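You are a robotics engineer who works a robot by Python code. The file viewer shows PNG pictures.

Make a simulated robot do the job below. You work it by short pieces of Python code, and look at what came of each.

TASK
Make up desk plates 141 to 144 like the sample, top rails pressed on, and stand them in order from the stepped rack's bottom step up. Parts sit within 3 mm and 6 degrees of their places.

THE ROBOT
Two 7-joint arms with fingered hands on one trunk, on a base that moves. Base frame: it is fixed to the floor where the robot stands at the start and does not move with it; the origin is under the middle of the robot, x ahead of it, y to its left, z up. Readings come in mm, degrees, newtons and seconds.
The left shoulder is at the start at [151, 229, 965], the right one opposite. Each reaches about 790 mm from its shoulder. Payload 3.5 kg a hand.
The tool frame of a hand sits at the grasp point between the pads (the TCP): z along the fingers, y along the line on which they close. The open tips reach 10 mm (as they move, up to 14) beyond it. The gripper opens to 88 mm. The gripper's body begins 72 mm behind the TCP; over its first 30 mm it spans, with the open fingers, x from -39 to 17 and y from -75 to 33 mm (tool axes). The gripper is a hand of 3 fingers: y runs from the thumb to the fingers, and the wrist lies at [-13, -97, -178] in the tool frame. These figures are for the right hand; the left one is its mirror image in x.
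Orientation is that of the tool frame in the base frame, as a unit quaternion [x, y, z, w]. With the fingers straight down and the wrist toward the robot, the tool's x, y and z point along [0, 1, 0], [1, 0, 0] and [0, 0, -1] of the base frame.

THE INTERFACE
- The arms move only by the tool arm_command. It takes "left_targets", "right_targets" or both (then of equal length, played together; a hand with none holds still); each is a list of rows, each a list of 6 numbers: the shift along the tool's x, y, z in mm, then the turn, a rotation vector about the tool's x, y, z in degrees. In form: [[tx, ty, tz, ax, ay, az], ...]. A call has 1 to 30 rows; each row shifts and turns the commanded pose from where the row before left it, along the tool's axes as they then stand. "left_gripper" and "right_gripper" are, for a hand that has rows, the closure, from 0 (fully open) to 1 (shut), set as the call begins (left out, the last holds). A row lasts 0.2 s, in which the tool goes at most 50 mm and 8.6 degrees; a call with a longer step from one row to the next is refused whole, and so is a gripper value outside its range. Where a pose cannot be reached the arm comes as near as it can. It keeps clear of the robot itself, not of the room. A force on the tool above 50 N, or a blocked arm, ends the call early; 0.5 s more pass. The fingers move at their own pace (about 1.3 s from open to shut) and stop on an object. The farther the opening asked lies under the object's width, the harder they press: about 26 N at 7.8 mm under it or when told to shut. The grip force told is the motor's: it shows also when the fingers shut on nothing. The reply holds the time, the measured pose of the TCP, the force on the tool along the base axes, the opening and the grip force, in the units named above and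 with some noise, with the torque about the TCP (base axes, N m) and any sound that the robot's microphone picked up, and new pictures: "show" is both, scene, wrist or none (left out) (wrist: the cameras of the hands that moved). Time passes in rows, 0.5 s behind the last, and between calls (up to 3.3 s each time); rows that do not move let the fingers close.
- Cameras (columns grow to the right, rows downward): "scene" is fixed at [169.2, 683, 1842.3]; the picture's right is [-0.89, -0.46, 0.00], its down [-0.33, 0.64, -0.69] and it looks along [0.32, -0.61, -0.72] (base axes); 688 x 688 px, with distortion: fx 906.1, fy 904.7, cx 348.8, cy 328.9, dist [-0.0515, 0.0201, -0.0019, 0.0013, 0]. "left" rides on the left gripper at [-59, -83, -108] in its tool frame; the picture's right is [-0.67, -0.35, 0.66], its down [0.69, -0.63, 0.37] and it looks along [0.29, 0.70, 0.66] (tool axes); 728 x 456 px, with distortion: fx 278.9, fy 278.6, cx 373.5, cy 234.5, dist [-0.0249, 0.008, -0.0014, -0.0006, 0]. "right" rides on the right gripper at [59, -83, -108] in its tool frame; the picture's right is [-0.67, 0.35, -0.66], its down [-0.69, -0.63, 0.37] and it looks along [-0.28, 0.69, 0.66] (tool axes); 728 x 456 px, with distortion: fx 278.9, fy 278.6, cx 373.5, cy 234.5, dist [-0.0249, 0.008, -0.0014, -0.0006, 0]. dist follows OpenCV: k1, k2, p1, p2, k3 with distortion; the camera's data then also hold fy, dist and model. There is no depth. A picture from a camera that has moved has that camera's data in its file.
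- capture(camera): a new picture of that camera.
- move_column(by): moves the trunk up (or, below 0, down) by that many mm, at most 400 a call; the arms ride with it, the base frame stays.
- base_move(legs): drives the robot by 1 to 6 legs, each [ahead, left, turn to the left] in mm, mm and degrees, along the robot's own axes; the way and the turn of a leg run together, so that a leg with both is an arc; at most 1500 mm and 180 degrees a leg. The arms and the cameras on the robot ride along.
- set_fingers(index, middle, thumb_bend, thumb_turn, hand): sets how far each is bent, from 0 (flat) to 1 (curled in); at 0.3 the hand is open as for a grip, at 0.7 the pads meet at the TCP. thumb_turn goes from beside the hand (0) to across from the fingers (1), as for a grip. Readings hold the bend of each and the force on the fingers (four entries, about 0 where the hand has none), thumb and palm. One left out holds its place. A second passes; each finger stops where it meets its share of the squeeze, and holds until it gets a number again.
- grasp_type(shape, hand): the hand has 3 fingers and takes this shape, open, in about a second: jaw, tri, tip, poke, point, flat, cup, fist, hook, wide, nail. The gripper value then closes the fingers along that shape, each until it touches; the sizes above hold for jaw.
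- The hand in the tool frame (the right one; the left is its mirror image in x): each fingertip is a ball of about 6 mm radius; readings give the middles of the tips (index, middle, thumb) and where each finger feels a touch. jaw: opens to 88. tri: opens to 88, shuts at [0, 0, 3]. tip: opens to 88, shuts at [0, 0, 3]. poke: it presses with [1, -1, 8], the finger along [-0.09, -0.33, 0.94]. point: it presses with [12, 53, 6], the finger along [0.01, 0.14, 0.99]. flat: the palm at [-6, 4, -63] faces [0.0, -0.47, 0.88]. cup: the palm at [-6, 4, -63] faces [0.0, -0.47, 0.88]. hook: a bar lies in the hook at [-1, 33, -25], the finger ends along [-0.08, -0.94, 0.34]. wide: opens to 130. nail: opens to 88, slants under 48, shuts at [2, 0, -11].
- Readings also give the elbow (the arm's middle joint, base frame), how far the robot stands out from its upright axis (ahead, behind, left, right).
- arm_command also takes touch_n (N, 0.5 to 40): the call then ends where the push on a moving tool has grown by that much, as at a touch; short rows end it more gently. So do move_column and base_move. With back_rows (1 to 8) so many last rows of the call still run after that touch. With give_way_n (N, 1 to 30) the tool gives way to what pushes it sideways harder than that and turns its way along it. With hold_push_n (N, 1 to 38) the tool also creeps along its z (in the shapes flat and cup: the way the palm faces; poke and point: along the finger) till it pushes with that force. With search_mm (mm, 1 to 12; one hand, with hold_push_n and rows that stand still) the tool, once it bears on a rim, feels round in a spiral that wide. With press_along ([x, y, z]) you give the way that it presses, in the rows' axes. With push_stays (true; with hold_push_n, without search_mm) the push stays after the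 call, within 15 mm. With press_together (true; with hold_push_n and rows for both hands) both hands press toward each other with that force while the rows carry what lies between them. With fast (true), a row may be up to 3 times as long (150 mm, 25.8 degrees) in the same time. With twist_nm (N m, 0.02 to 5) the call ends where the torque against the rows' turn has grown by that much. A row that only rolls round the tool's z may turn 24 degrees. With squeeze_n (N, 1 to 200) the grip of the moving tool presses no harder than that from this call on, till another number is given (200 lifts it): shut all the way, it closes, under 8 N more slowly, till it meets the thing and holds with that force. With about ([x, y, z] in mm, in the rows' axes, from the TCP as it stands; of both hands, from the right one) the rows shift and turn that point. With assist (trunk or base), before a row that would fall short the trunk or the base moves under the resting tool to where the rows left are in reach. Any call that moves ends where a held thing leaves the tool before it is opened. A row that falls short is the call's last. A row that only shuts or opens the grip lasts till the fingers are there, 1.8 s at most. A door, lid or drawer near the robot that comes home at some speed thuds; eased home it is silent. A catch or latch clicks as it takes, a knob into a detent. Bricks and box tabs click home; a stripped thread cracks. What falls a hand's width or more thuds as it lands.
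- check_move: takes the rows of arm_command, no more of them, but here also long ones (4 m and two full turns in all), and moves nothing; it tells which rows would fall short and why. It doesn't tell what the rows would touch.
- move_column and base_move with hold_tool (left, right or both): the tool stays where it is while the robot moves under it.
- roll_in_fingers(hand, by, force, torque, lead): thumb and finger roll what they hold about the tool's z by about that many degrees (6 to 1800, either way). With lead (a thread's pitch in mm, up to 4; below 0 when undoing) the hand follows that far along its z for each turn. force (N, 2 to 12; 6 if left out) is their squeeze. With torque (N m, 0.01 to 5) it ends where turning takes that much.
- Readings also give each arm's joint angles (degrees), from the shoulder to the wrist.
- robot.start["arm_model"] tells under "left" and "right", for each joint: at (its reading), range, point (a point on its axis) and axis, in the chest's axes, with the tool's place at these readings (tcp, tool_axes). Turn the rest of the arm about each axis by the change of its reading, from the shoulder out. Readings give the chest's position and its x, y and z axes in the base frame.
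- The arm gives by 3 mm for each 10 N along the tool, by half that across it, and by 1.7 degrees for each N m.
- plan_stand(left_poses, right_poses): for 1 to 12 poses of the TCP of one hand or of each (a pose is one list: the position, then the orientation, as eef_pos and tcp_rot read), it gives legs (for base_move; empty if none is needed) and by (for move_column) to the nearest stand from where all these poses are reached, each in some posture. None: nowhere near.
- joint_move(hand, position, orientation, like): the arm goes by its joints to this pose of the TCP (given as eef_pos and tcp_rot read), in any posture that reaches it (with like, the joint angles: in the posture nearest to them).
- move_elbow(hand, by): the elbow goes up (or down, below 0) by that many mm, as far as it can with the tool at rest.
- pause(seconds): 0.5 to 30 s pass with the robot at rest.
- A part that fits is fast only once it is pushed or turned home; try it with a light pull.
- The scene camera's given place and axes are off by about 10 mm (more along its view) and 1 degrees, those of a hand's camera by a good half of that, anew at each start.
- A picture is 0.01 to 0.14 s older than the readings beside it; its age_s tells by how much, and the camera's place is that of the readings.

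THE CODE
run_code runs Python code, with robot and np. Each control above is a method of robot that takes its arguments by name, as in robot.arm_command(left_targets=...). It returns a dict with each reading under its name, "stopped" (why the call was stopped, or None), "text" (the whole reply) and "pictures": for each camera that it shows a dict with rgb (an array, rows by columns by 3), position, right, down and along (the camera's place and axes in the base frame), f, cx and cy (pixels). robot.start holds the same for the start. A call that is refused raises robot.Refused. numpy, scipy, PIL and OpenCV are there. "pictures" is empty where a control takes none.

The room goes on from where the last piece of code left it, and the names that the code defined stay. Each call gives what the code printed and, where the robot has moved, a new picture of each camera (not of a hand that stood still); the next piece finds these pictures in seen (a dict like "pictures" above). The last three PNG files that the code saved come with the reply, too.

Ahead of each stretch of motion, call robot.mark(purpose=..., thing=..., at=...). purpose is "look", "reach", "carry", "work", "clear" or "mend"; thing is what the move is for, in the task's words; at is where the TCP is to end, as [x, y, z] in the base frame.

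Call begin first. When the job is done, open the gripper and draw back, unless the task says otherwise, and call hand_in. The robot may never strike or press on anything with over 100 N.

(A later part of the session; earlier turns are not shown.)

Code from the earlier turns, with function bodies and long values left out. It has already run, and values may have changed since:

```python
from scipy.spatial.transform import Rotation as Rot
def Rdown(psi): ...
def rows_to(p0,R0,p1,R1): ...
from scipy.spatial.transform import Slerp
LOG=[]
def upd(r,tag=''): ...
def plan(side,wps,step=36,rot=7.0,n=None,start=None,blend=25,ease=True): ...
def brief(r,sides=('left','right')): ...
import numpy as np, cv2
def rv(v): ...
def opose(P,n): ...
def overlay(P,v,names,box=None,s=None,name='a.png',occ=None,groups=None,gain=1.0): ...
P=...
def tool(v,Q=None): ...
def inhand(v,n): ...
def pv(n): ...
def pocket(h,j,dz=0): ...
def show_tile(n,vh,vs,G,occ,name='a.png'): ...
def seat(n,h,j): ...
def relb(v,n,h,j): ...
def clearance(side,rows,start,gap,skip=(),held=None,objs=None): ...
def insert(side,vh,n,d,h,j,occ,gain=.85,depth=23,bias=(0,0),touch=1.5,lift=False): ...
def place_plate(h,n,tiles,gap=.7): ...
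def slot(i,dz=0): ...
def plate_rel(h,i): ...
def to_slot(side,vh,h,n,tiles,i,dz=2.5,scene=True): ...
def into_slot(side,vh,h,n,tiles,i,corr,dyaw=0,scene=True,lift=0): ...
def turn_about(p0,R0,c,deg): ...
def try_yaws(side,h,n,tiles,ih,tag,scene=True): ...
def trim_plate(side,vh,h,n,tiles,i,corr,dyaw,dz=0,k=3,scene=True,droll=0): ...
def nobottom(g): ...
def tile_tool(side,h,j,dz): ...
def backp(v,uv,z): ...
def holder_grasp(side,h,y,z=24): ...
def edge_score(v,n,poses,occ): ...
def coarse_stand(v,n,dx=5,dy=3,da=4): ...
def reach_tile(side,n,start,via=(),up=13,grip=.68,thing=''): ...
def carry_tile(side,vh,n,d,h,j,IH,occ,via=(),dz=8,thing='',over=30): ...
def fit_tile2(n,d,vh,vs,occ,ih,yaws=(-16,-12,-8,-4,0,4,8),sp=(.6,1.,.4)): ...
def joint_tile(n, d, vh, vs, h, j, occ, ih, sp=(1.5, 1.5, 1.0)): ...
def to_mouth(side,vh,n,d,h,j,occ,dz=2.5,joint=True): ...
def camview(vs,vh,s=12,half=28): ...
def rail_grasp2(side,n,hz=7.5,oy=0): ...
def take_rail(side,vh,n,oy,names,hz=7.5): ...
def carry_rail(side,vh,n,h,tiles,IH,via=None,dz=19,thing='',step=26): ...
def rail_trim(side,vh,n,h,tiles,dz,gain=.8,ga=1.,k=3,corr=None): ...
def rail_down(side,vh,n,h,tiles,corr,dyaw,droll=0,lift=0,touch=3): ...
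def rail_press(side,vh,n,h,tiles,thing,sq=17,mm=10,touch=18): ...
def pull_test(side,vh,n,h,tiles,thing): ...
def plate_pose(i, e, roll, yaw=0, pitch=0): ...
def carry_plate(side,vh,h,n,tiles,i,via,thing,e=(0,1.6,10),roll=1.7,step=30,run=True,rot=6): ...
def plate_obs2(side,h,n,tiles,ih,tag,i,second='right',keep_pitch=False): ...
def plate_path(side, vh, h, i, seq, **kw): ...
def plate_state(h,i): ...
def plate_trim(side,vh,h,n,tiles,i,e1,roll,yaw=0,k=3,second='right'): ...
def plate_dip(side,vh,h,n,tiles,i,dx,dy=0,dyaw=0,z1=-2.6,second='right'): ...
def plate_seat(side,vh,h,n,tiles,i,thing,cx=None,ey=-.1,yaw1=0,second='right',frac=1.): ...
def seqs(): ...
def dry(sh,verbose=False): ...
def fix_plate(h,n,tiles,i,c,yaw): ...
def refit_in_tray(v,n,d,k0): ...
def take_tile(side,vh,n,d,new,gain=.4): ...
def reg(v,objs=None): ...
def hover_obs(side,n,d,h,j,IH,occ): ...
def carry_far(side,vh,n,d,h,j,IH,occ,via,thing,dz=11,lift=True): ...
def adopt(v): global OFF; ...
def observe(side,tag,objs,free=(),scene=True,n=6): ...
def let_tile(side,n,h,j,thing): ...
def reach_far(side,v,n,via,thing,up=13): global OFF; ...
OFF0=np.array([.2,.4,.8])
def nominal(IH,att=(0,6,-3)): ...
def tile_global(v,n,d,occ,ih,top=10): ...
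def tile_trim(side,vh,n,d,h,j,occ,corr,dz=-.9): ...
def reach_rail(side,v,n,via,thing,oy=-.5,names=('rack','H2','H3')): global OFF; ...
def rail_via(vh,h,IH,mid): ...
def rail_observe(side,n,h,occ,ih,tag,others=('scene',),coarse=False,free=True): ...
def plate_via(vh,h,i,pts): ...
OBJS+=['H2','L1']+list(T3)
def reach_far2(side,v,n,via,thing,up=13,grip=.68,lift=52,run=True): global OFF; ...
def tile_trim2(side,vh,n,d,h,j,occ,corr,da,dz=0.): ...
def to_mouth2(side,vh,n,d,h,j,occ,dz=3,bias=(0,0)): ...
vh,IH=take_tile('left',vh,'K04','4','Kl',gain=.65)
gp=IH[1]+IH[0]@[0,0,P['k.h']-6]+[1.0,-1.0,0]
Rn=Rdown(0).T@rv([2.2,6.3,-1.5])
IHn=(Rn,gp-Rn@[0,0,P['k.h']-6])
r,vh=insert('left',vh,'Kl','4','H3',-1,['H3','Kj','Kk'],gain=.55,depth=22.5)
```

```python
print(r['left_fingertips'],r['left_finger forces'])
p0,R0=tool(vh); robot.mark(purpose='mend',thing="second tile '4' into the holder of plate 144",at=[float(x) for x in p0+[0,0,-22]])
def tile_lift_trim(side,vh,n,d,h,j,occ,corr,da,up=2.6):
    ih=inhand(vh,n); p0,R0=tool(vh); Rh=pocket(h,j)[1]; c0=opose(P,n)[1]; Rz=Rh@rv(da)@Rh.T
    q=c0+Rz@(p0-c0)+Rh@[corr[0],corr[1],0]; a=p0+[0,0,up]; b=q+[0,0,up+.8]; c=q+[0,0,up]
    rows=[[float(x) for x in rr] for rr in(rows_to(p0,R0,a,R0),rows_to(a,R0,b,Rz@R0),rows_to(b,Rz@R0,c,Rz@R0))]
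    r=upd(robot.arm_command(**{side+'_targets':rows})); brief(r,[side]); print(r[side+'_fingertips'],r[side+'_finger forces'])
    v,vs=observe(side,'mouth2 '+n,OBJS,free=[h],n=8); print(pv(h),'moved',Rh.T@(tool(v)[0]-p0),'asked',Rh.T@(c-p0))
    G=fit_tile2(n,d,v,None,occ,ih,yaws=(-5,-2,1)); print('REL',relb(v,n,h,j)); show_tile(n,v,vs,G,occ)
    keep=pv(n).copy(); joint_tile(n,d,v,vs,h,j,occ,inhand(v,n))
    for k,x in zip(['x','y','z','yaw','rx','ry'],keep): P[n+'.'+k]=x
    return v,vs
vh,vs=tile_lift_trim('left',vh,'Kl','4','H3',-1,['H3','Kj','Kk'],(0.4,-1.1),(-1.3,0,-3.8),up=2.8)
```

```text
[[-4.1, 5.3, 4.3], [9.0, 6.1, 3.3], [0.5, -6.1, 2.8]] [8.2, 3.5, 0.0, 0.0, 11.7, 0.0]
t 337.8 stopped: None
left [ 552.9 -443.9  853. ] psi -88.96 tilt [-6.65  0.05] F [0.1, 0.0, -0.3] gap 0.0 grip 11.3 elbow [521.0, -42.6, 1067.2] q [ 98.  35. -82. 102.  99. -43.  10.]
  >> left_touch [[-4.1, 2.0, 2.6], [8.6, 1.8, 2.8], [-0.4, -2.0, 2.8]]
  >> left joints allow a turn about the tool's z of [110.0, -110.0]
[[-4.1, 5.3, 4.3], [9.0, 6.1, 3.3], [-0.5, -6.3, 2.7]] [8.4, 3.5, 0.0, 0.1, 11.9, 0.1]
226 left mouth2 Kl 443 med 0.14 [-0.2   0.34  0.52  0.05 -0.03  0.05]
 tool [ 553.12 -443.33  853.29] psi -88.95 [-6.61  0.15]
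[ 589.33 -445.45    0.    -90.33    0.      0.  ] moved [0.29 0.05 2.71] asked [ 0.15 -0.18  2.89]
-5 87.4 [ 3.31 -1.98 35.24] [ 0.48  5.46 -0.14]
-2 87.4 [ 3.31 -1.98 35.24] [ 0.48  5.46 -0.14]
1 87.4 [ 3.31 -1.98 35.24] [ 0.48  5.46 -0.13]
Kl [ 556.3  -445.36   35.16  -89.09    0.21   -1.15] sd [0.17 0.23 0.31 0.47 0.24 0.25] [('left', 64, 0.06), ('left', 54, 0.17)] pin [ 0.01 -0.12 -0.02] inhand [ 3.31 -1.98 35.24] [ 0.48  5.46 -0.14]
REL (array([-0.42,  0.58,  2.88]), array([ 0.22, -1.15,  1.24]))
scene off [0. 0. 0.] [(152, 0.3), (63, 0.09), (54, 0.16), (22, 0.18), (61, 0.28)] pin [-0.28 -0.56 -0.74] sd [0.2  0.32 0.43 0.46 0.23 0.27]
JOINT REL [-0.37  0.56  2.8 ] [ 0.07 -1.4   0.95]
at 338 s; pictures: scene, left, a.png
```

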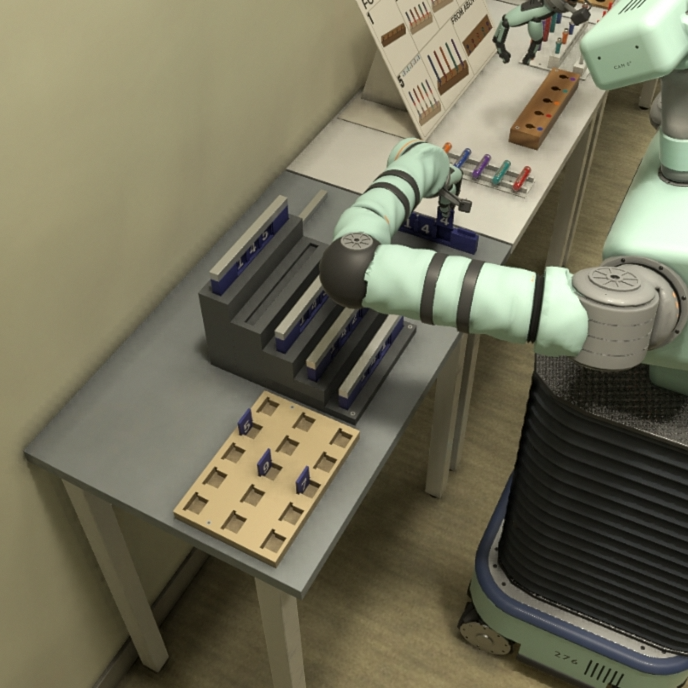

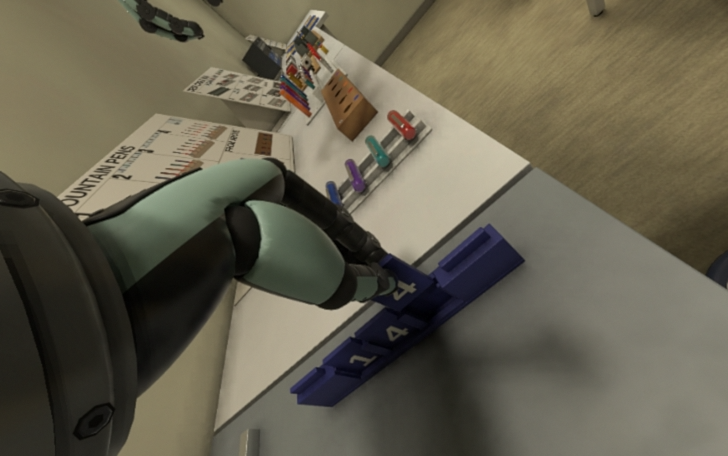

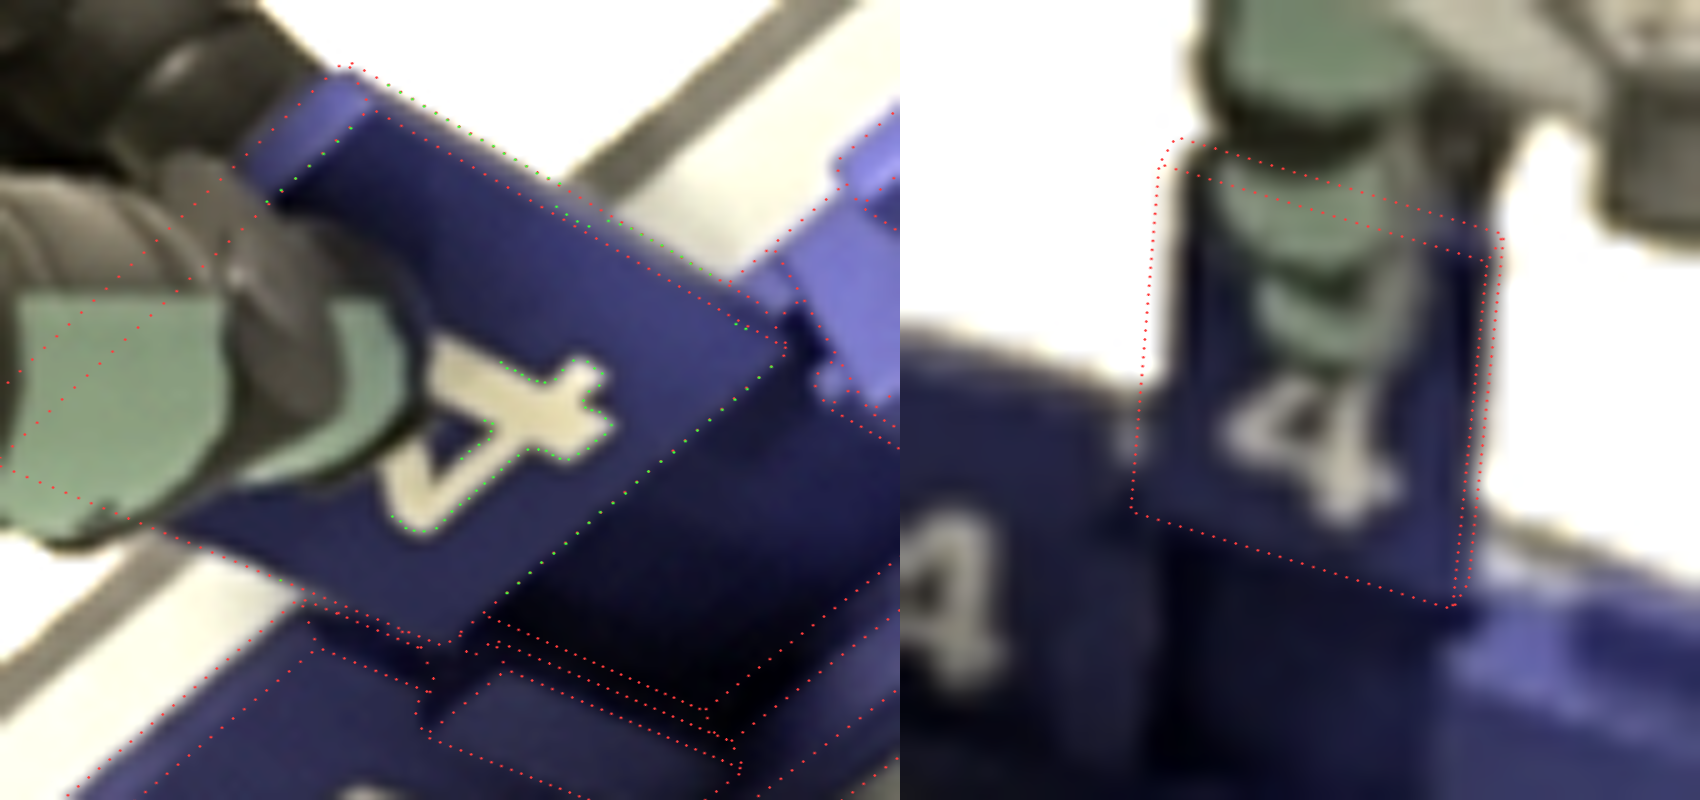

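```python
robot.mark(purpose='carry',thing="second tile '4' into the holder of plate 144",at=[float(x) for x in tool(vh)[0]+[0,0,-25]])
r,vh=insert('left',vh,'Kl','4','H3',-1,['H3','Kj','Kk'],gain=.85,depth=22.5)
```

```text
t 341.1 stopped: None
left [ 550.7 -442.8  828.4] psi -89.86 tilt [-6.65  0.34] F [-0.5, -0.3, -0.9] gap 0.0 grip 12.7 elbow [523.0, -44.2, 1049.2] q [ 95.  33. -82. 101.  98. -42.   7.]
  >> left_touch [[-3.6, 1.5, 3.1], [11.0, 0.9, 2.8], [0.8, -1.9, 3.3]]
  >> left joints allow a turn about the tool's z of [240.0, -110.0]
228 left in Kl 409 med 0.31 [ 0.56 -2.14  0.78  0.51  0.01 -0.04]
 tool [ 551.87 -444.21  828.61] psi -89.96 [-6.16  0.39]
[ 589.   -445.95    0.    -90.35    0.      0.  ]
Kl [ 555.4  -446.17   10.58  -90.07    0.42   -0.84] sd [0.18 0.23 0.28 0.76 0.26 0.37] [('left', 23, 0.16), ('left', 63, 0.11)] pin [ 0.27  0.07 -0.12] inhand [ 3.78 -1.83 35.12] [ 0.81  5.32 -0.11]
REL (array([ -0.12,   0.02, -21.69]), array([ 0.42, -0.84,  0.28]))
at 341 s; pictures: scene, left, a.png
```

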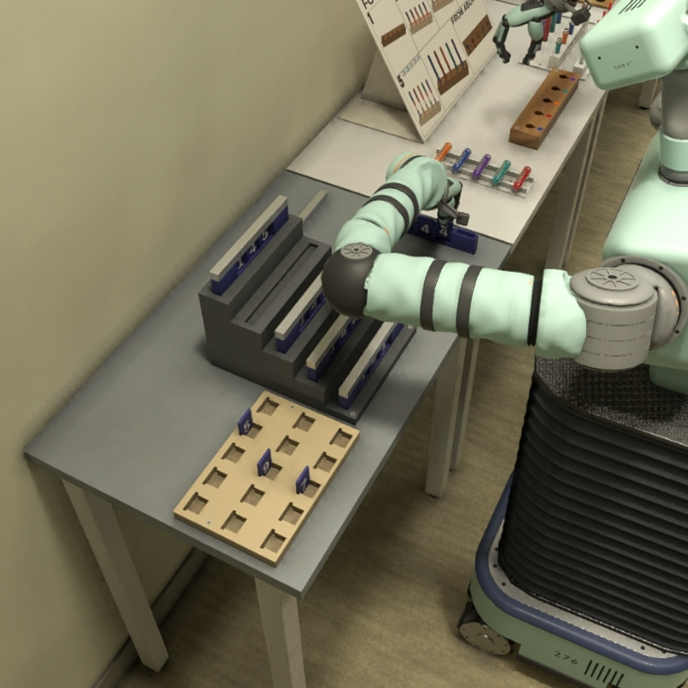

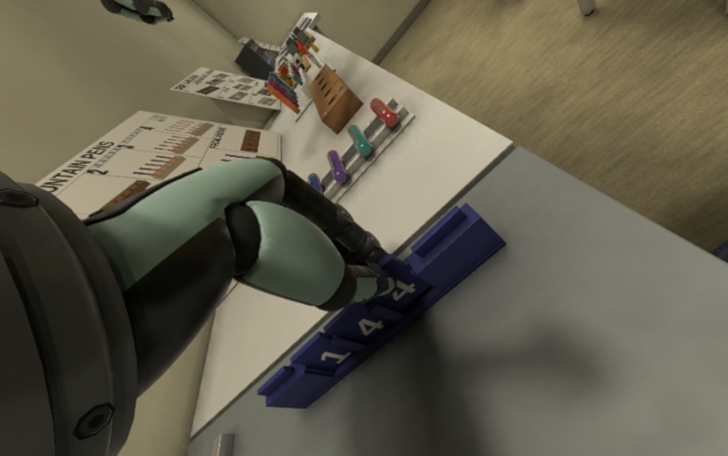

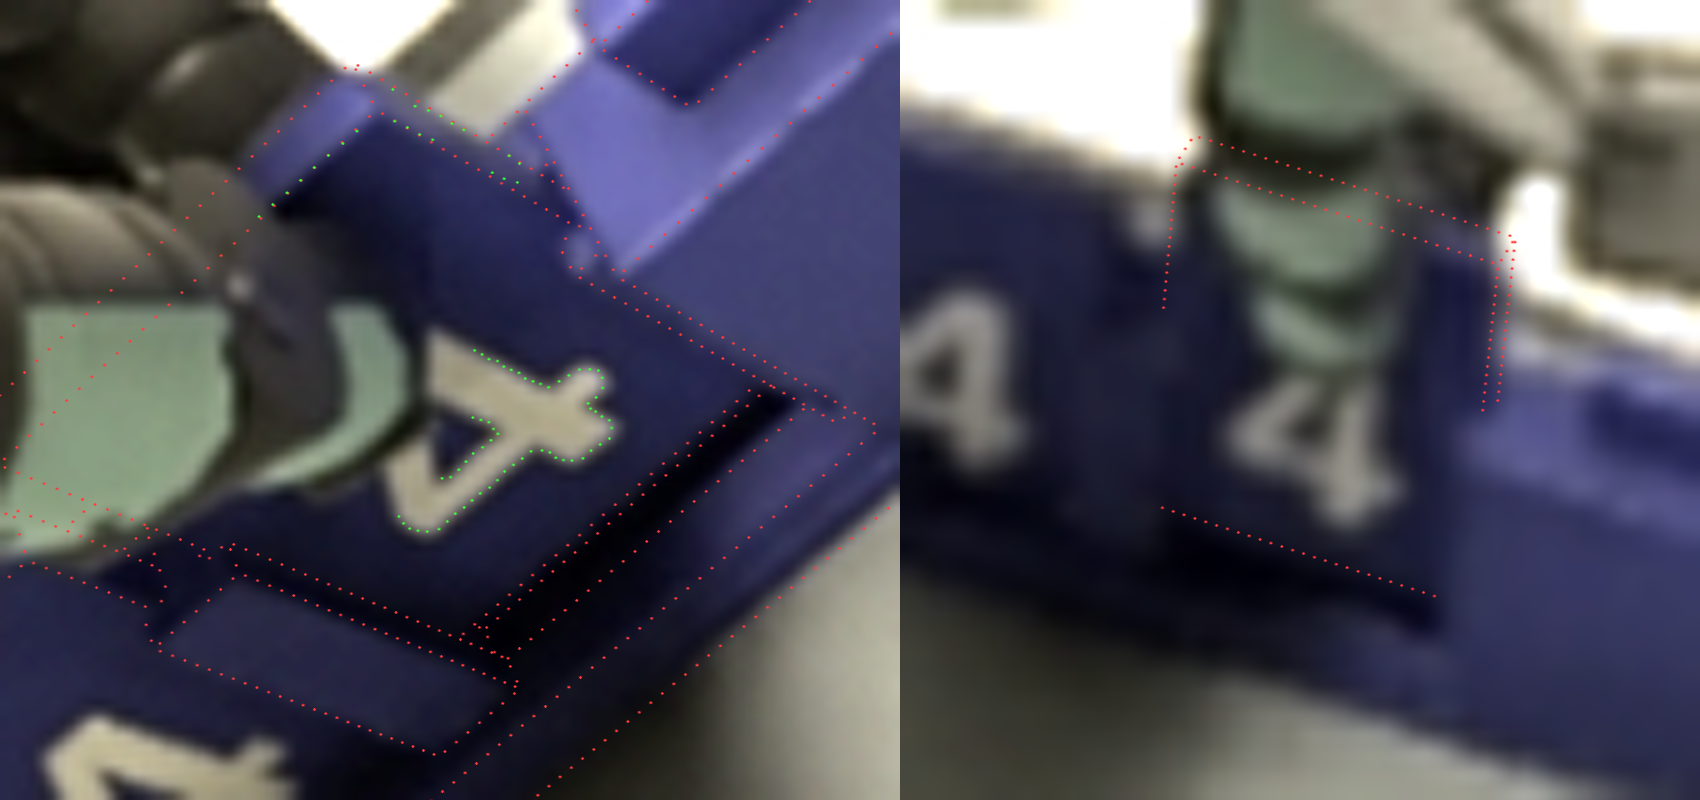

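```python
OFF=OFF0.copy()
v=let_tile('left','Kl','H3',-1,"second tile '4' in plate 144")
T4=('Kj','Kk','Kl')
for k,j in zip(T4,(1,0,-1)): seat(k,'H3',j)
print(pv('L2'))
overlay(P,v,OBJS,occ=OBJS,box=(160,150,560,456),s=3,gain=1.3)
p0,R0=tool(v); pg,Rg=rail_grasp2('left','L2',oy=-.5); sl=Slerp([0,1],Rot.from_matrix([R0,Rg])); print(pg)
for via in ([((690,-420,905),.5,50)],[((700,-430,900),.55,60)]):
    wps=[(p0+[0,0,50],R0,22)]+[(np.array(w[0],float),sl(w[1]).as_matrix(),w[2]) for w in via]+[(pg+[0,0,62],Rg,30),(pg+[0,0,18],Rg)]
    rows=plan('left',wps,start=(p0,R0),step=40,rot=7.8); o=clearance('left',rows[1:],(p0+R0@np.array(rows[0][:3]),R0@rv(rows[0][3:])),28); print(len(rows),o[:5])
    print(robot.check_move(left_targets=rows)['text'])
```

```text
t 342.6 stopped: None
left [ 550.1 -443.1  827.9] psi -89.86 tilt [-6.65  0.34] F [0.2, 0.0, -0.4] gap 25.6 grip 0.0 elbow [521.9, -47.4, 1049.4] q [ 95.  33. -82. 101.  98. -42.   7.]
  >> left_mean force [-0.17, 0.0, 0.02]
  >> right_mean force [0.07, 0.13, 0.14]
  >> left joints allow a turn about the tool's z of [240.0, -110.0]
230 left released Kl 377 med 0.13 [ 0.75 -0.75 -0.58  0.03  0.05  0.18]
 tool [ 551.62 -444.07  827.98] psi -89.74 [-6.64  0.41]
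[ 588.88 -445.88    0.    -90.09    0.      0.  ]
[ 798.93 -372.8     0.     -0.43    0.      0.  ]
[ 799.7  -373.31  793.42]
clear [(11.6, 'L2', 'hand', 14, 10)]
16 [(11.6, 'L2', 'hand', 14, 10), (25.5, 'Kl', 'hand', 0, 10), (28.3, 'Kk', 'hand', 0, 5), (32.2, 'H3', 'hand', 0, 0), (49.8, 'Kj', 'hand', 0, 5)]
every row is in reach
left fingertips at the last pose, as now bent (base frame): [[819.0, -379.0, 810.0], [818.0, -364.0, 811.0], [779.0, -373.0, 809.0]]
clear [(11.6, 'L2', 'hand', 14, 10)]
16 [(11.6, 'L2', 'hand', 14, 10), (25.3, 'Kl', 'hand', 0, 10), (28.3, 'Kk', 'hand', 0, 5), (32.2, 'H3', 'hand', 0, 0), (49.8, 'Kj', 'hand', 0, 5)]
every row is in reach
left fingertips at the last pose, as now bent (base frame): [[819.0, -379.0, 809.0], [818.0, -364.0, 810.0], [779.0, -373.0, 808.0]]
at 343 s; pictures: scene, left, b.png, a.png
```

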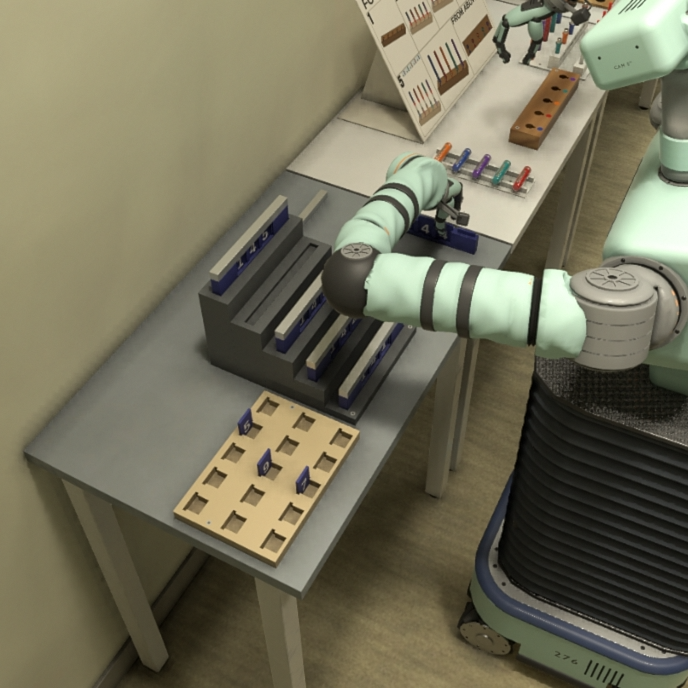

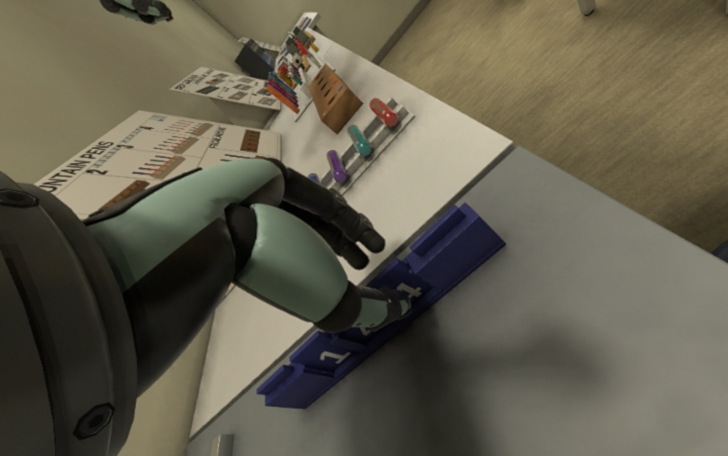

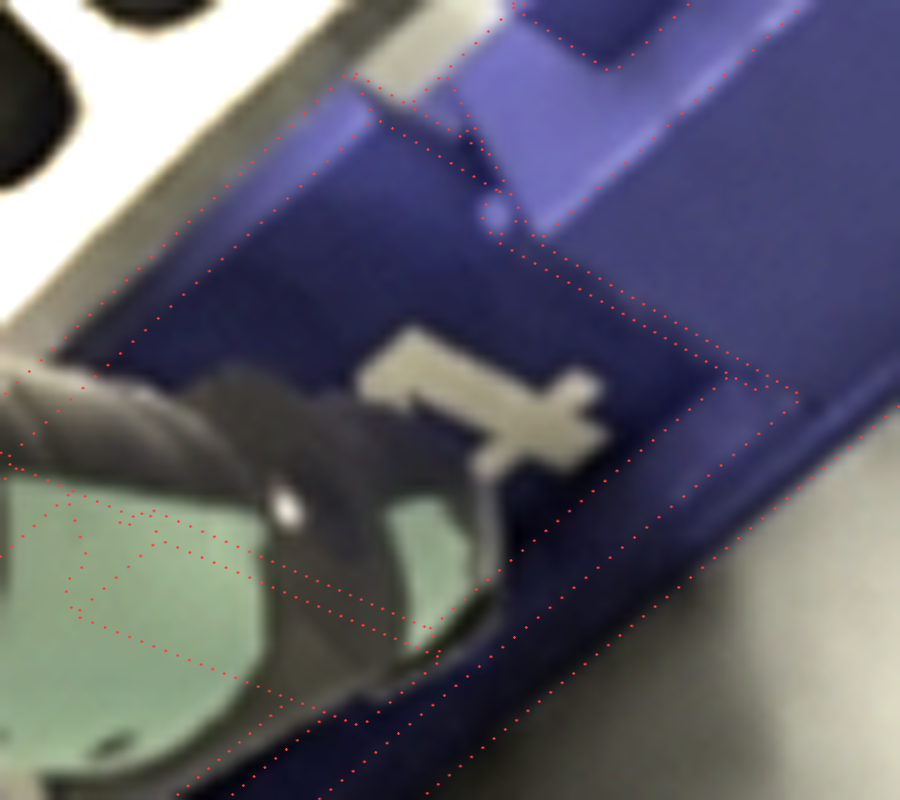

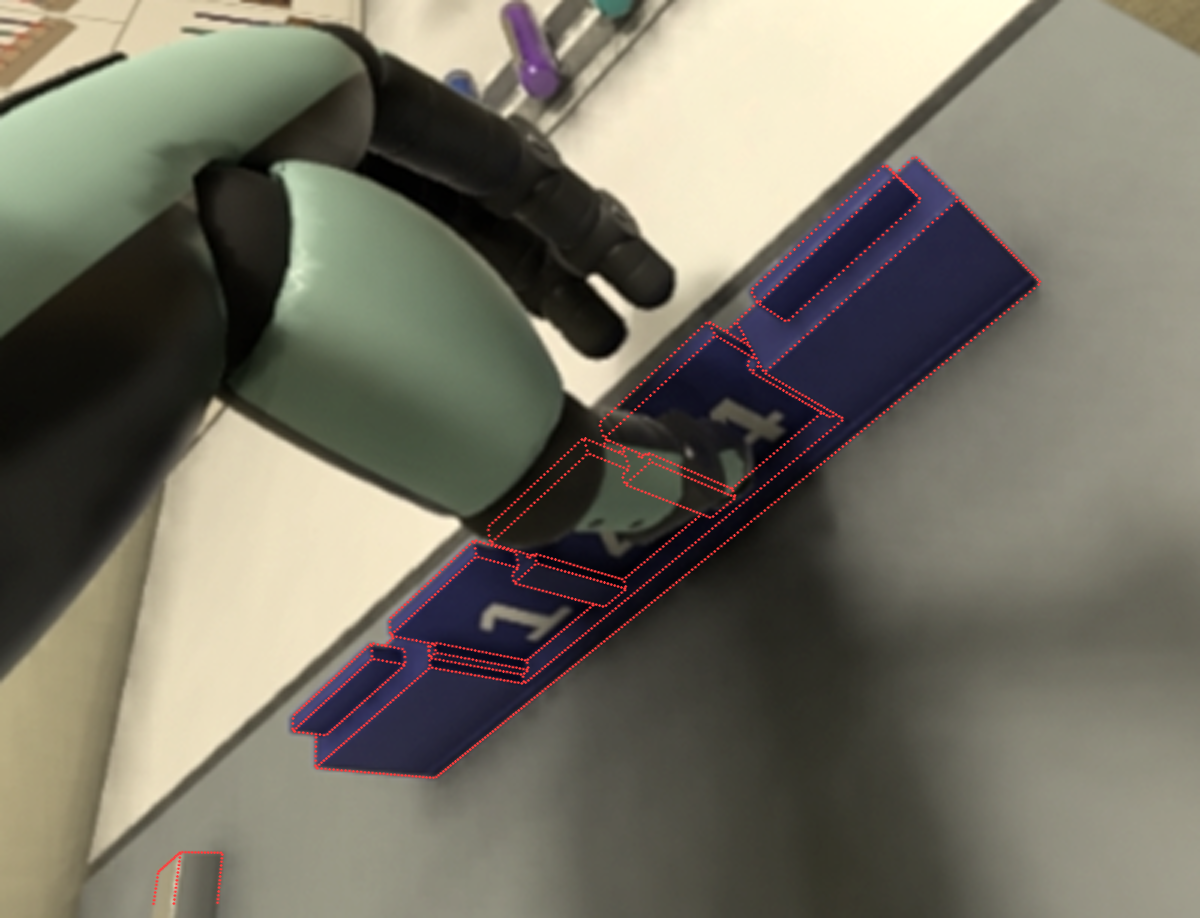

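```python
ks=[k for k in LOG[-1][1].keys() if k.startswith('left')]; print(ks)
for t,l in LOG:
    p=l.get('left_eef_pos')
    if p and p[0]>715 and p[1]<-250 and l.get('clock',0)>200: print(l.get('clock'),p,l['left_elbow'])
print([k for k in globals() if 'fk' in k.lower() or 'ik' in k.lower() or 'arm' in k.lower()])
```

```text
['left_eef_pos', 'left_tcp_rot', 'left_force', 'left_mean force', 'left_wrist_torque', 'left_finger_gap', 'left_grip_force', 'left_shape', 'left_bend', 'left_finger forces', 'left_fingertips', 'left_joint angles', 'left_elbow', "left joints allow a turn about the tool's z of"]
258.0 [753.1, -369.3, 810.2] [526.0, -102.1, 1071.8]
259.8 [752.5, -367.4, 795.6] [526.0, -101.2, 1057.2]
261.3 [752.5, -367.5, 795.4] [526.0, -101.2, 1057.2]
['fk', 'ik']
at 343 s; pictures: none, as the robot has not moved
```

```python
vh=reach_rail('left',v,'L2',[((695,-418,905),.52,55)],'top rail for plate 144',names=('rack','H3'))
```

```text
clear []
clear [(5.7, 'L2', 'hand', 0, 10)]
t 346.3 stopped: None
left [ 797.5 -374.5  813.1] psi -0.64 tilt [-0.26 -2.51] F [0.0, 1.3, 0.1] gap 25.5 grip 0.0 elbow [526.4, -139.6, 1070.1] q [105.  17. -96.  56.  81. -65.  94.]
  >> left joints allow a turn about the tool's z of [70.0, -30.0]
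16
231 left pre L2 118 med 0.11 [ 0.    0.   -0.12 -0.02  0.01  0.  ]
tool [ 798.3  -374.69  813.28] [array([ 799.08, -372.65,    0.  ,   -0.55,    0.  ,    0.  ])]
err [-1.55 -1.53 19.86] reading [-2.35 -1.34 19.68]
at 346 s; pictures: scene, left, a.png
```

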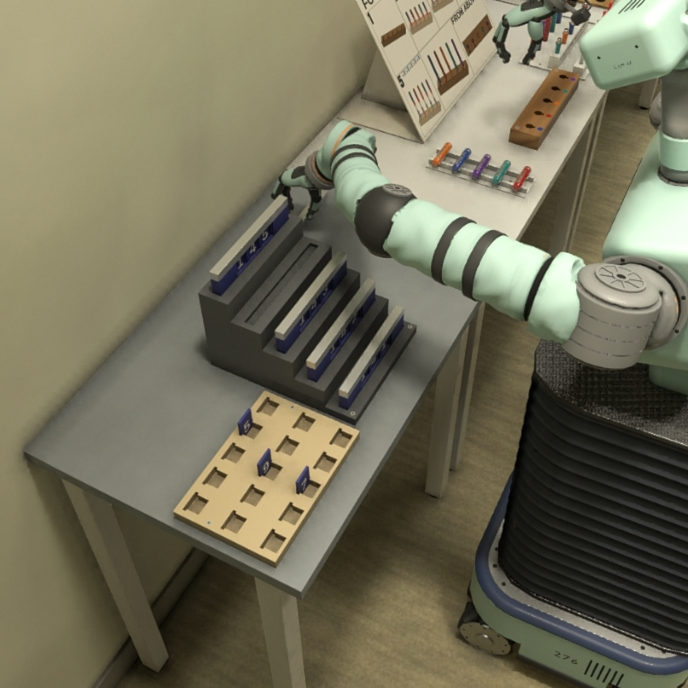

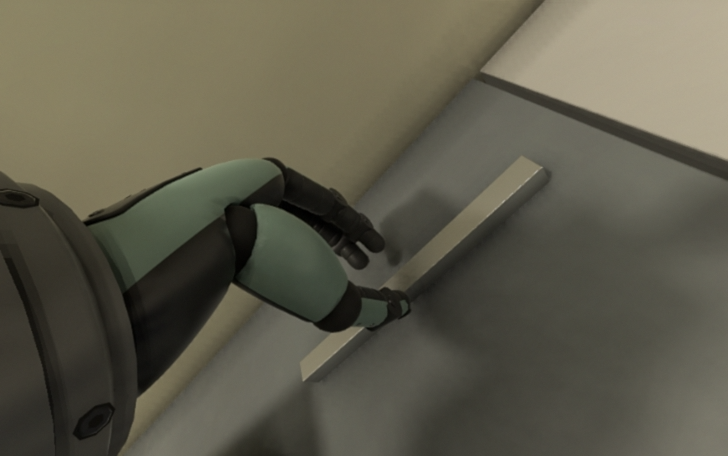

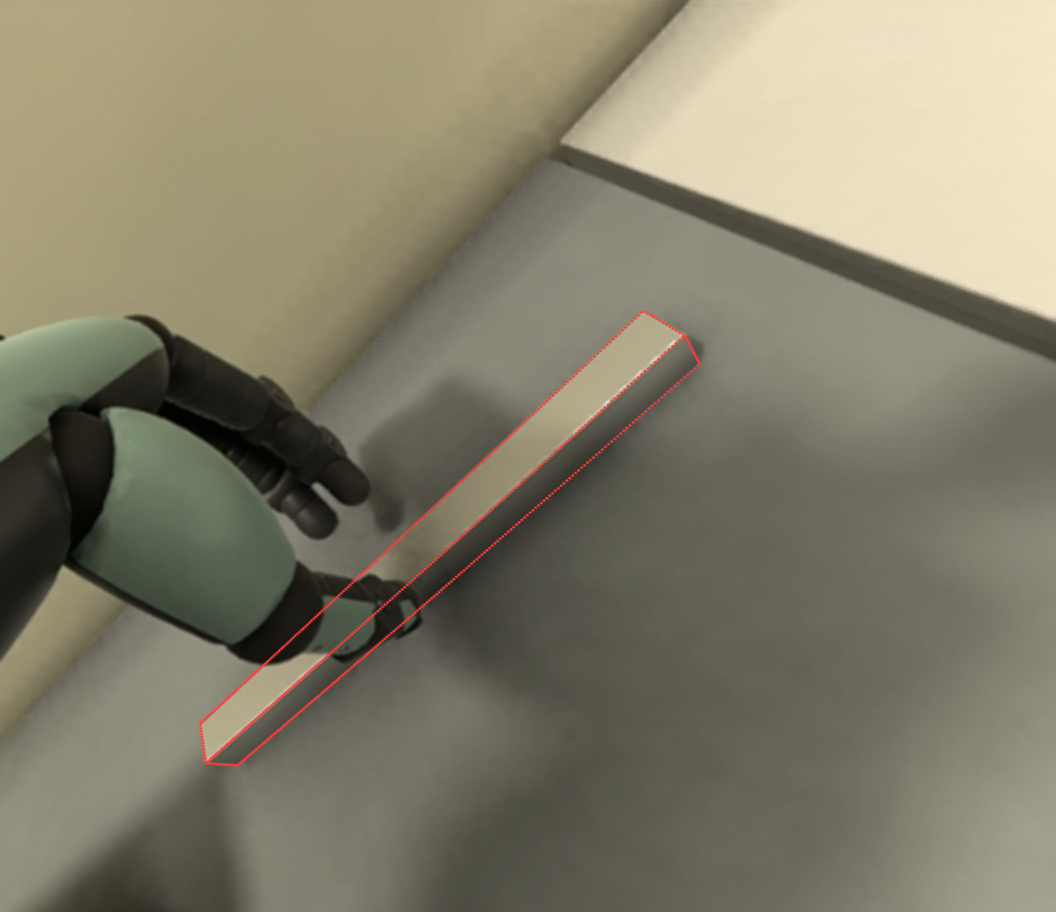

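```python
try:
    vh,IH=take_rail('left',vh,'L2',-.5,['rack','H3'])
except Exception as e:
    import traceback; traceback.print_exc()
```

```text
t 347.5 stopped: None
left [ 800.6 -372.9  792.2] psi -0.81 tilt [-0.26 -2.67] F [0.8, -0.6, 0.5] gap 25.5 grip 0.1 elbow [521.6, -144.9, 1057.6] q [103.  16. -97.  54.  79. -62.  94.]
  >> left joints allow a turn about the tool's z of [70.0, -30.0]
t 349.0 stopped: None
left [ 800.8 -372.8  792.2] psi -0.81 tilt [-0.26 -2.67] F [-0.6, 0.1, -0.2] gap 6.6 grip 12.3 elbow [521.6, -144.9, 1057.6] q [103.  16. -97.  54.  78. -62.  94.]
  >> left_mean force [0.16, 0.03, 0.0]
  >> left_touch [[-4.8, 5.1, 4.4], [8.6, 5.2, 2.6], [0.6, -9.1, 3.7]]
  >> right_mean force [0.08, -0.04, 0.21]
  >> left joints allow a turn about the tool's z of [70.0, -30.0]
[[-4.7, 8.6, 4.1], [8.5, 9.8, 3.2], [-0.2, -11.8, 2.8]] [9.0, 3.3, 0.0, 0.0, 12.4, 0.0]
tool [ 801.31 -372.98  792.55] []
coarse L2 [ 800.28 -371.65    0.     -2.35    0.      0.  ] 0.6474226881540701
232 left grip L2 208 med 0.11 [-0.   -0.    0.08 -0.03 -0.   -0.  ]
tool [ 801.32 -373.04  792.6 ] [array([ 800.41, -372.15,    0.  ,   -2.37,    0.  ,    0.  ])]
inhand [ 0.92 -1.37  9.67] [ 0.2   2.65 -1.53]
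at 349 s; pictures: scene, left, a.png
```

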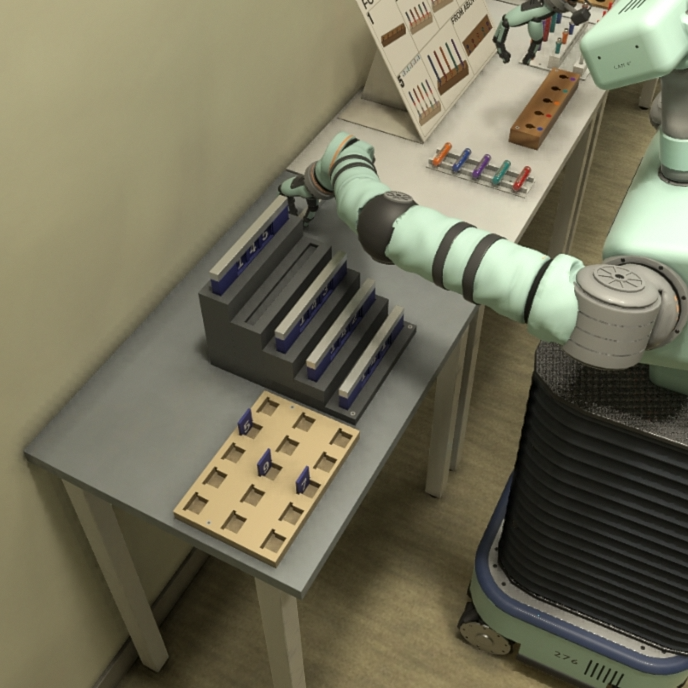

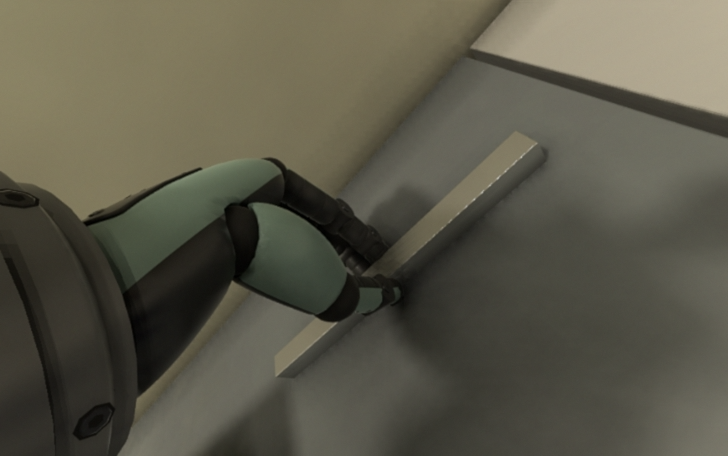

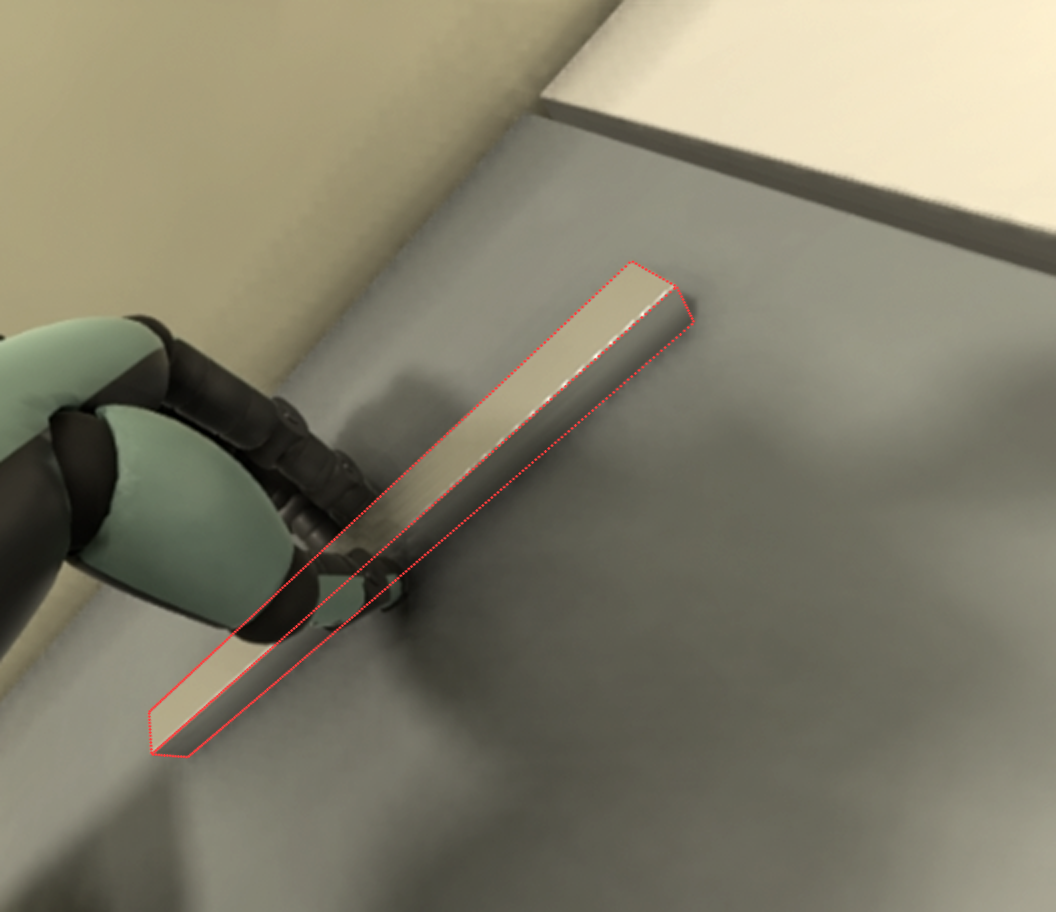

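```python
vh,vs=carry_rail('left',vh,'L2','H3',T4,IH,via=rail_via(vh,'H3',IH,(690,-425,882)),thing='top rail onto plate 144',step=32,dz=20)
```

```text
clear [(11.1, 'Kj', 'held', 16, 70), (11.1, 'Kk', 'held', 16, 20), (11.1, 'Kl', 'held', 16, 56), (12.7, 'H3', 'held', 16, 80), (13.3, 'Kk', 'hand', 16, 10)]
t 353.2 stopped: None
left [ 586.9 -446.9  843.2] psi -88.85 tilt [-2.41  0.09] F [-0.8, -0.3, -0.7] gap 6.8 grip 11.9 elbow [527.4, -64.9, 1055.5] q [ 98.  30. -79.  92. 107. -51.   3.]
  >> left_touch [[-5.1, 5.9, 4.2], [8.9, 5.0, 3.3], [-0.2, -9.0, 3.1]]
  >> left joints allow a turn about the tool's z of [90.0, -120.0]
[8.8, 3.7, 0.1, 0.0, 12.5, 0.1] 19
233 left rail hover 348 med 0.13 [ 0.16  0.14 -0.46  0.09  0.06  0.01]
 tool [ 586.88 -447.01  843.99] psi -88.87 [-2.35  0.21]
H3 [ 588.3  -445.05    0.    -90.33    0.      0.  ]
coarse (np.float64(2.065308667726873), np.float64(1.5), np.float64(1.5), 0)
L2 [ 587.97 -445.67   51.51  -89.22    1.33    0.3 ] sd [0.12 0.15 0.14 0.14 0.15 1.25] [('left', 201, 0.06), ('scene', 24, 0.29)] pin [ 0.05 -0.34 -0.13] inhand [ 1.16 -1.71  9.53] [ 1.58  2.65 -0.37]
 REL c [ 0.62 -0.33 18.48] left tongue [-0.82 -0.36 20.22] right [ 2.06 -0.3  16.73] ang [1.33 0.32 1.11]
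at 353 s; pictures: scene, left, a.png, b.png
```

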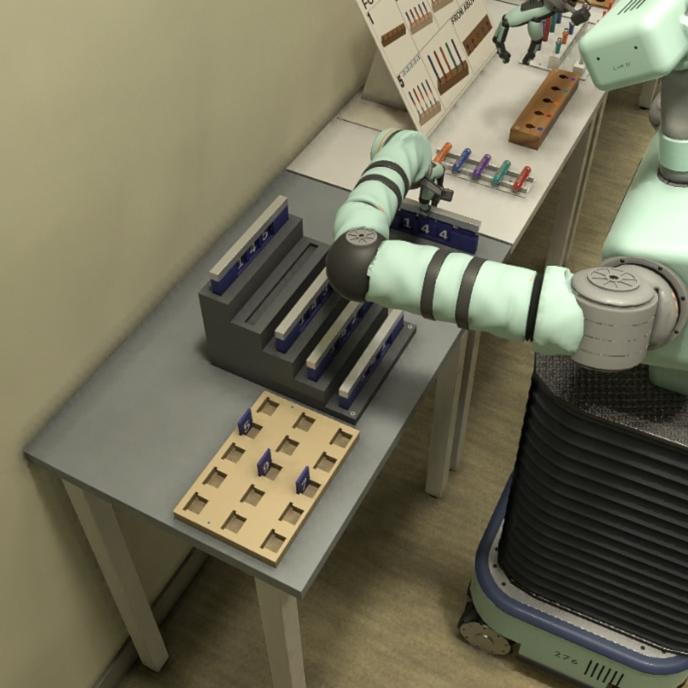

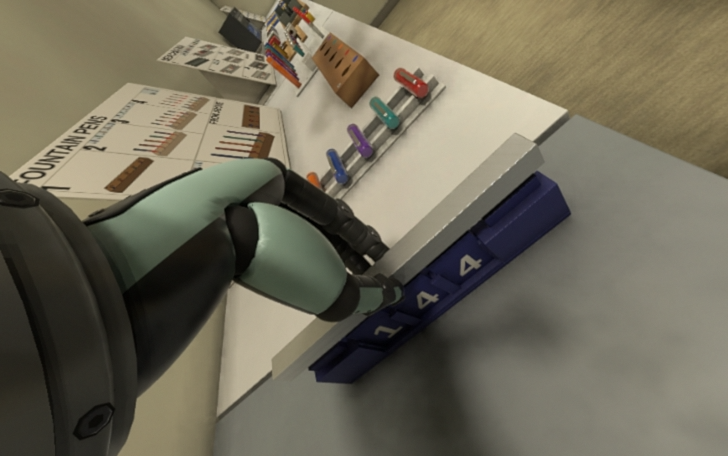

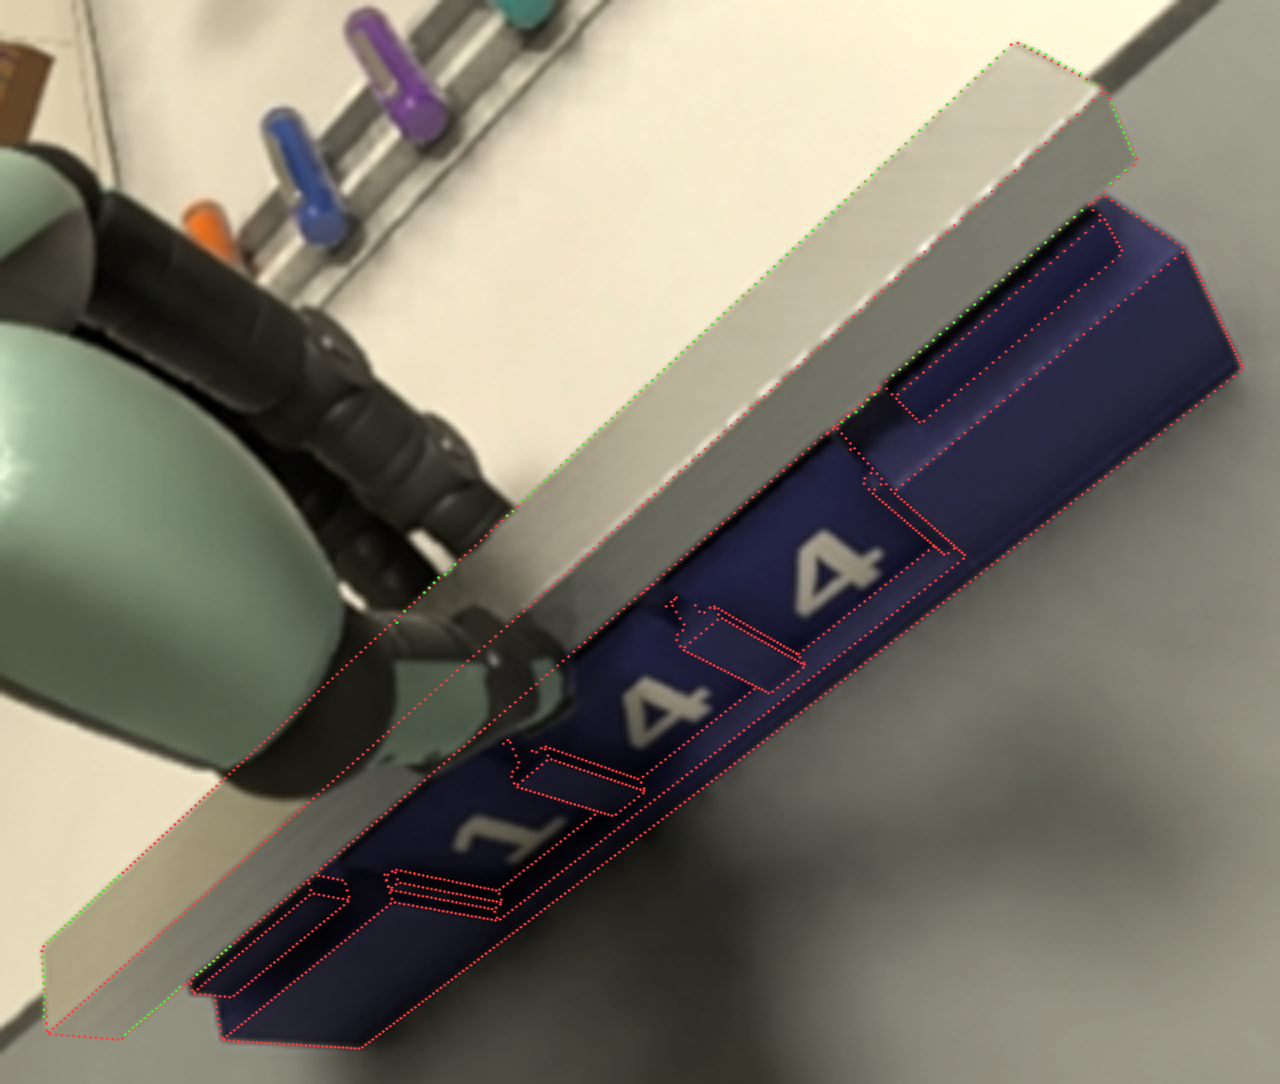

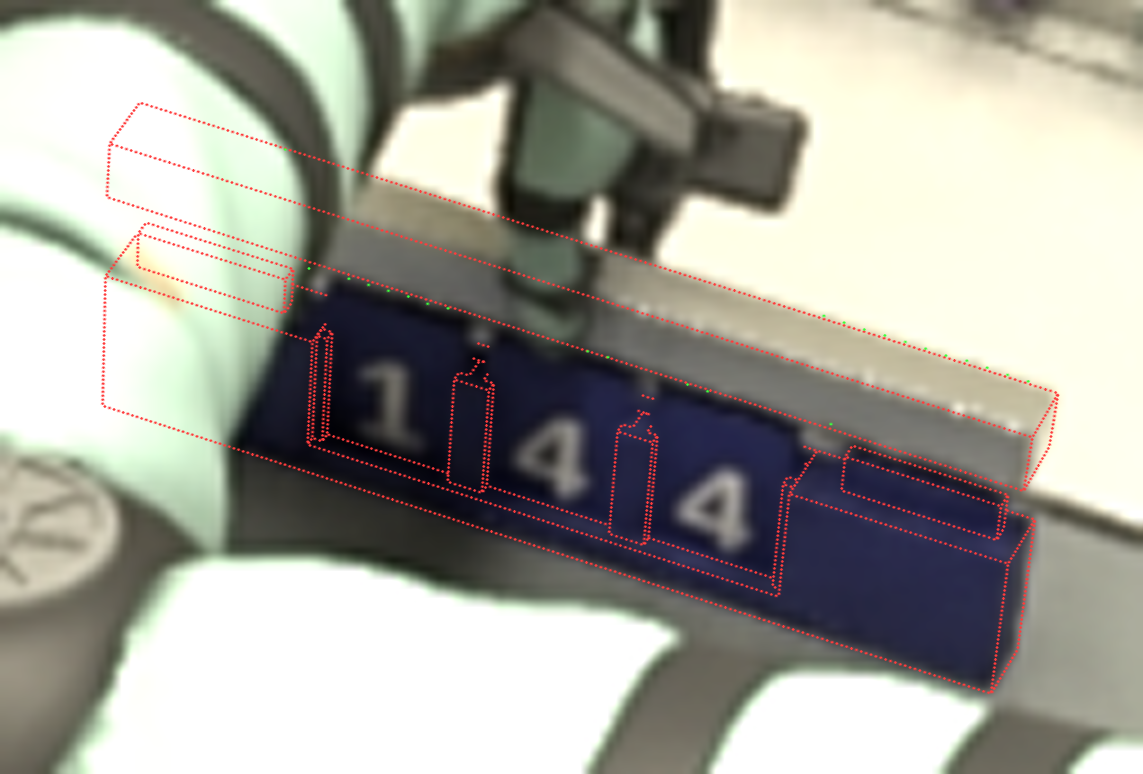

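```python
vh,vs=rail_trim('left',vh,'L2','H3',T4,12.9,gain=.55)
```

```text
REL c [ 0.62 -0.33 18.48] left tongue [-0.82 -0.36 20.22] right [ 2.06 -0.3  16.73] ang [1.33 0.32 1.11]
t 354.3 stopped: None
left [ 587.5 -446.3  837.6] psi -89.63 tilt [-2.41  1.25] F [0.8, -0.8, -0.9] gap 6.8 grip 11.9 elbow [527.4, -63.7, 1048.8] q [ 96.  30. -79.  90. 109. -52.   0.]
  >> left_touch [[-5.0, 4.5, 3.4], [9.2, 5.0, 2.9], [0.2, -9.6, 3.3]]
  >> left joints allow a turn about the tool's z of [80.0, -120.0]
235 left rail mouth 295 med 0.11 [-0.   -0.   -0.18 -0.01  0.01 -0.  ]
 tool [ 588.26 -445.89  838.26] psi -89.63 [-2.42  1.34]
H3 [ 588.66 -445.84    0.    -90.34    0.      0.  ]
L2 [ 589.16 -444.67   45.69  -89.94    0.33   -0.09] sd [0.11 0.12 0.13 0.12 0.14 1.15] [('left', 240, 0.06), ('scene', 39, 0.15)] pin [-0.03  0.05  0.07] inhand [ 1.14 -1.62  9.6 ] [ 1.68  2.33 -0.29]
 REL c [-1.18  0.5  12.66] left tongue [-1.71  0.5  13.09] right [-0.65  0.5  12.22] ang [ 0.33 -0.08  0.4 ]
at 354 s; pictures: scene, left, a.png, b.png
```

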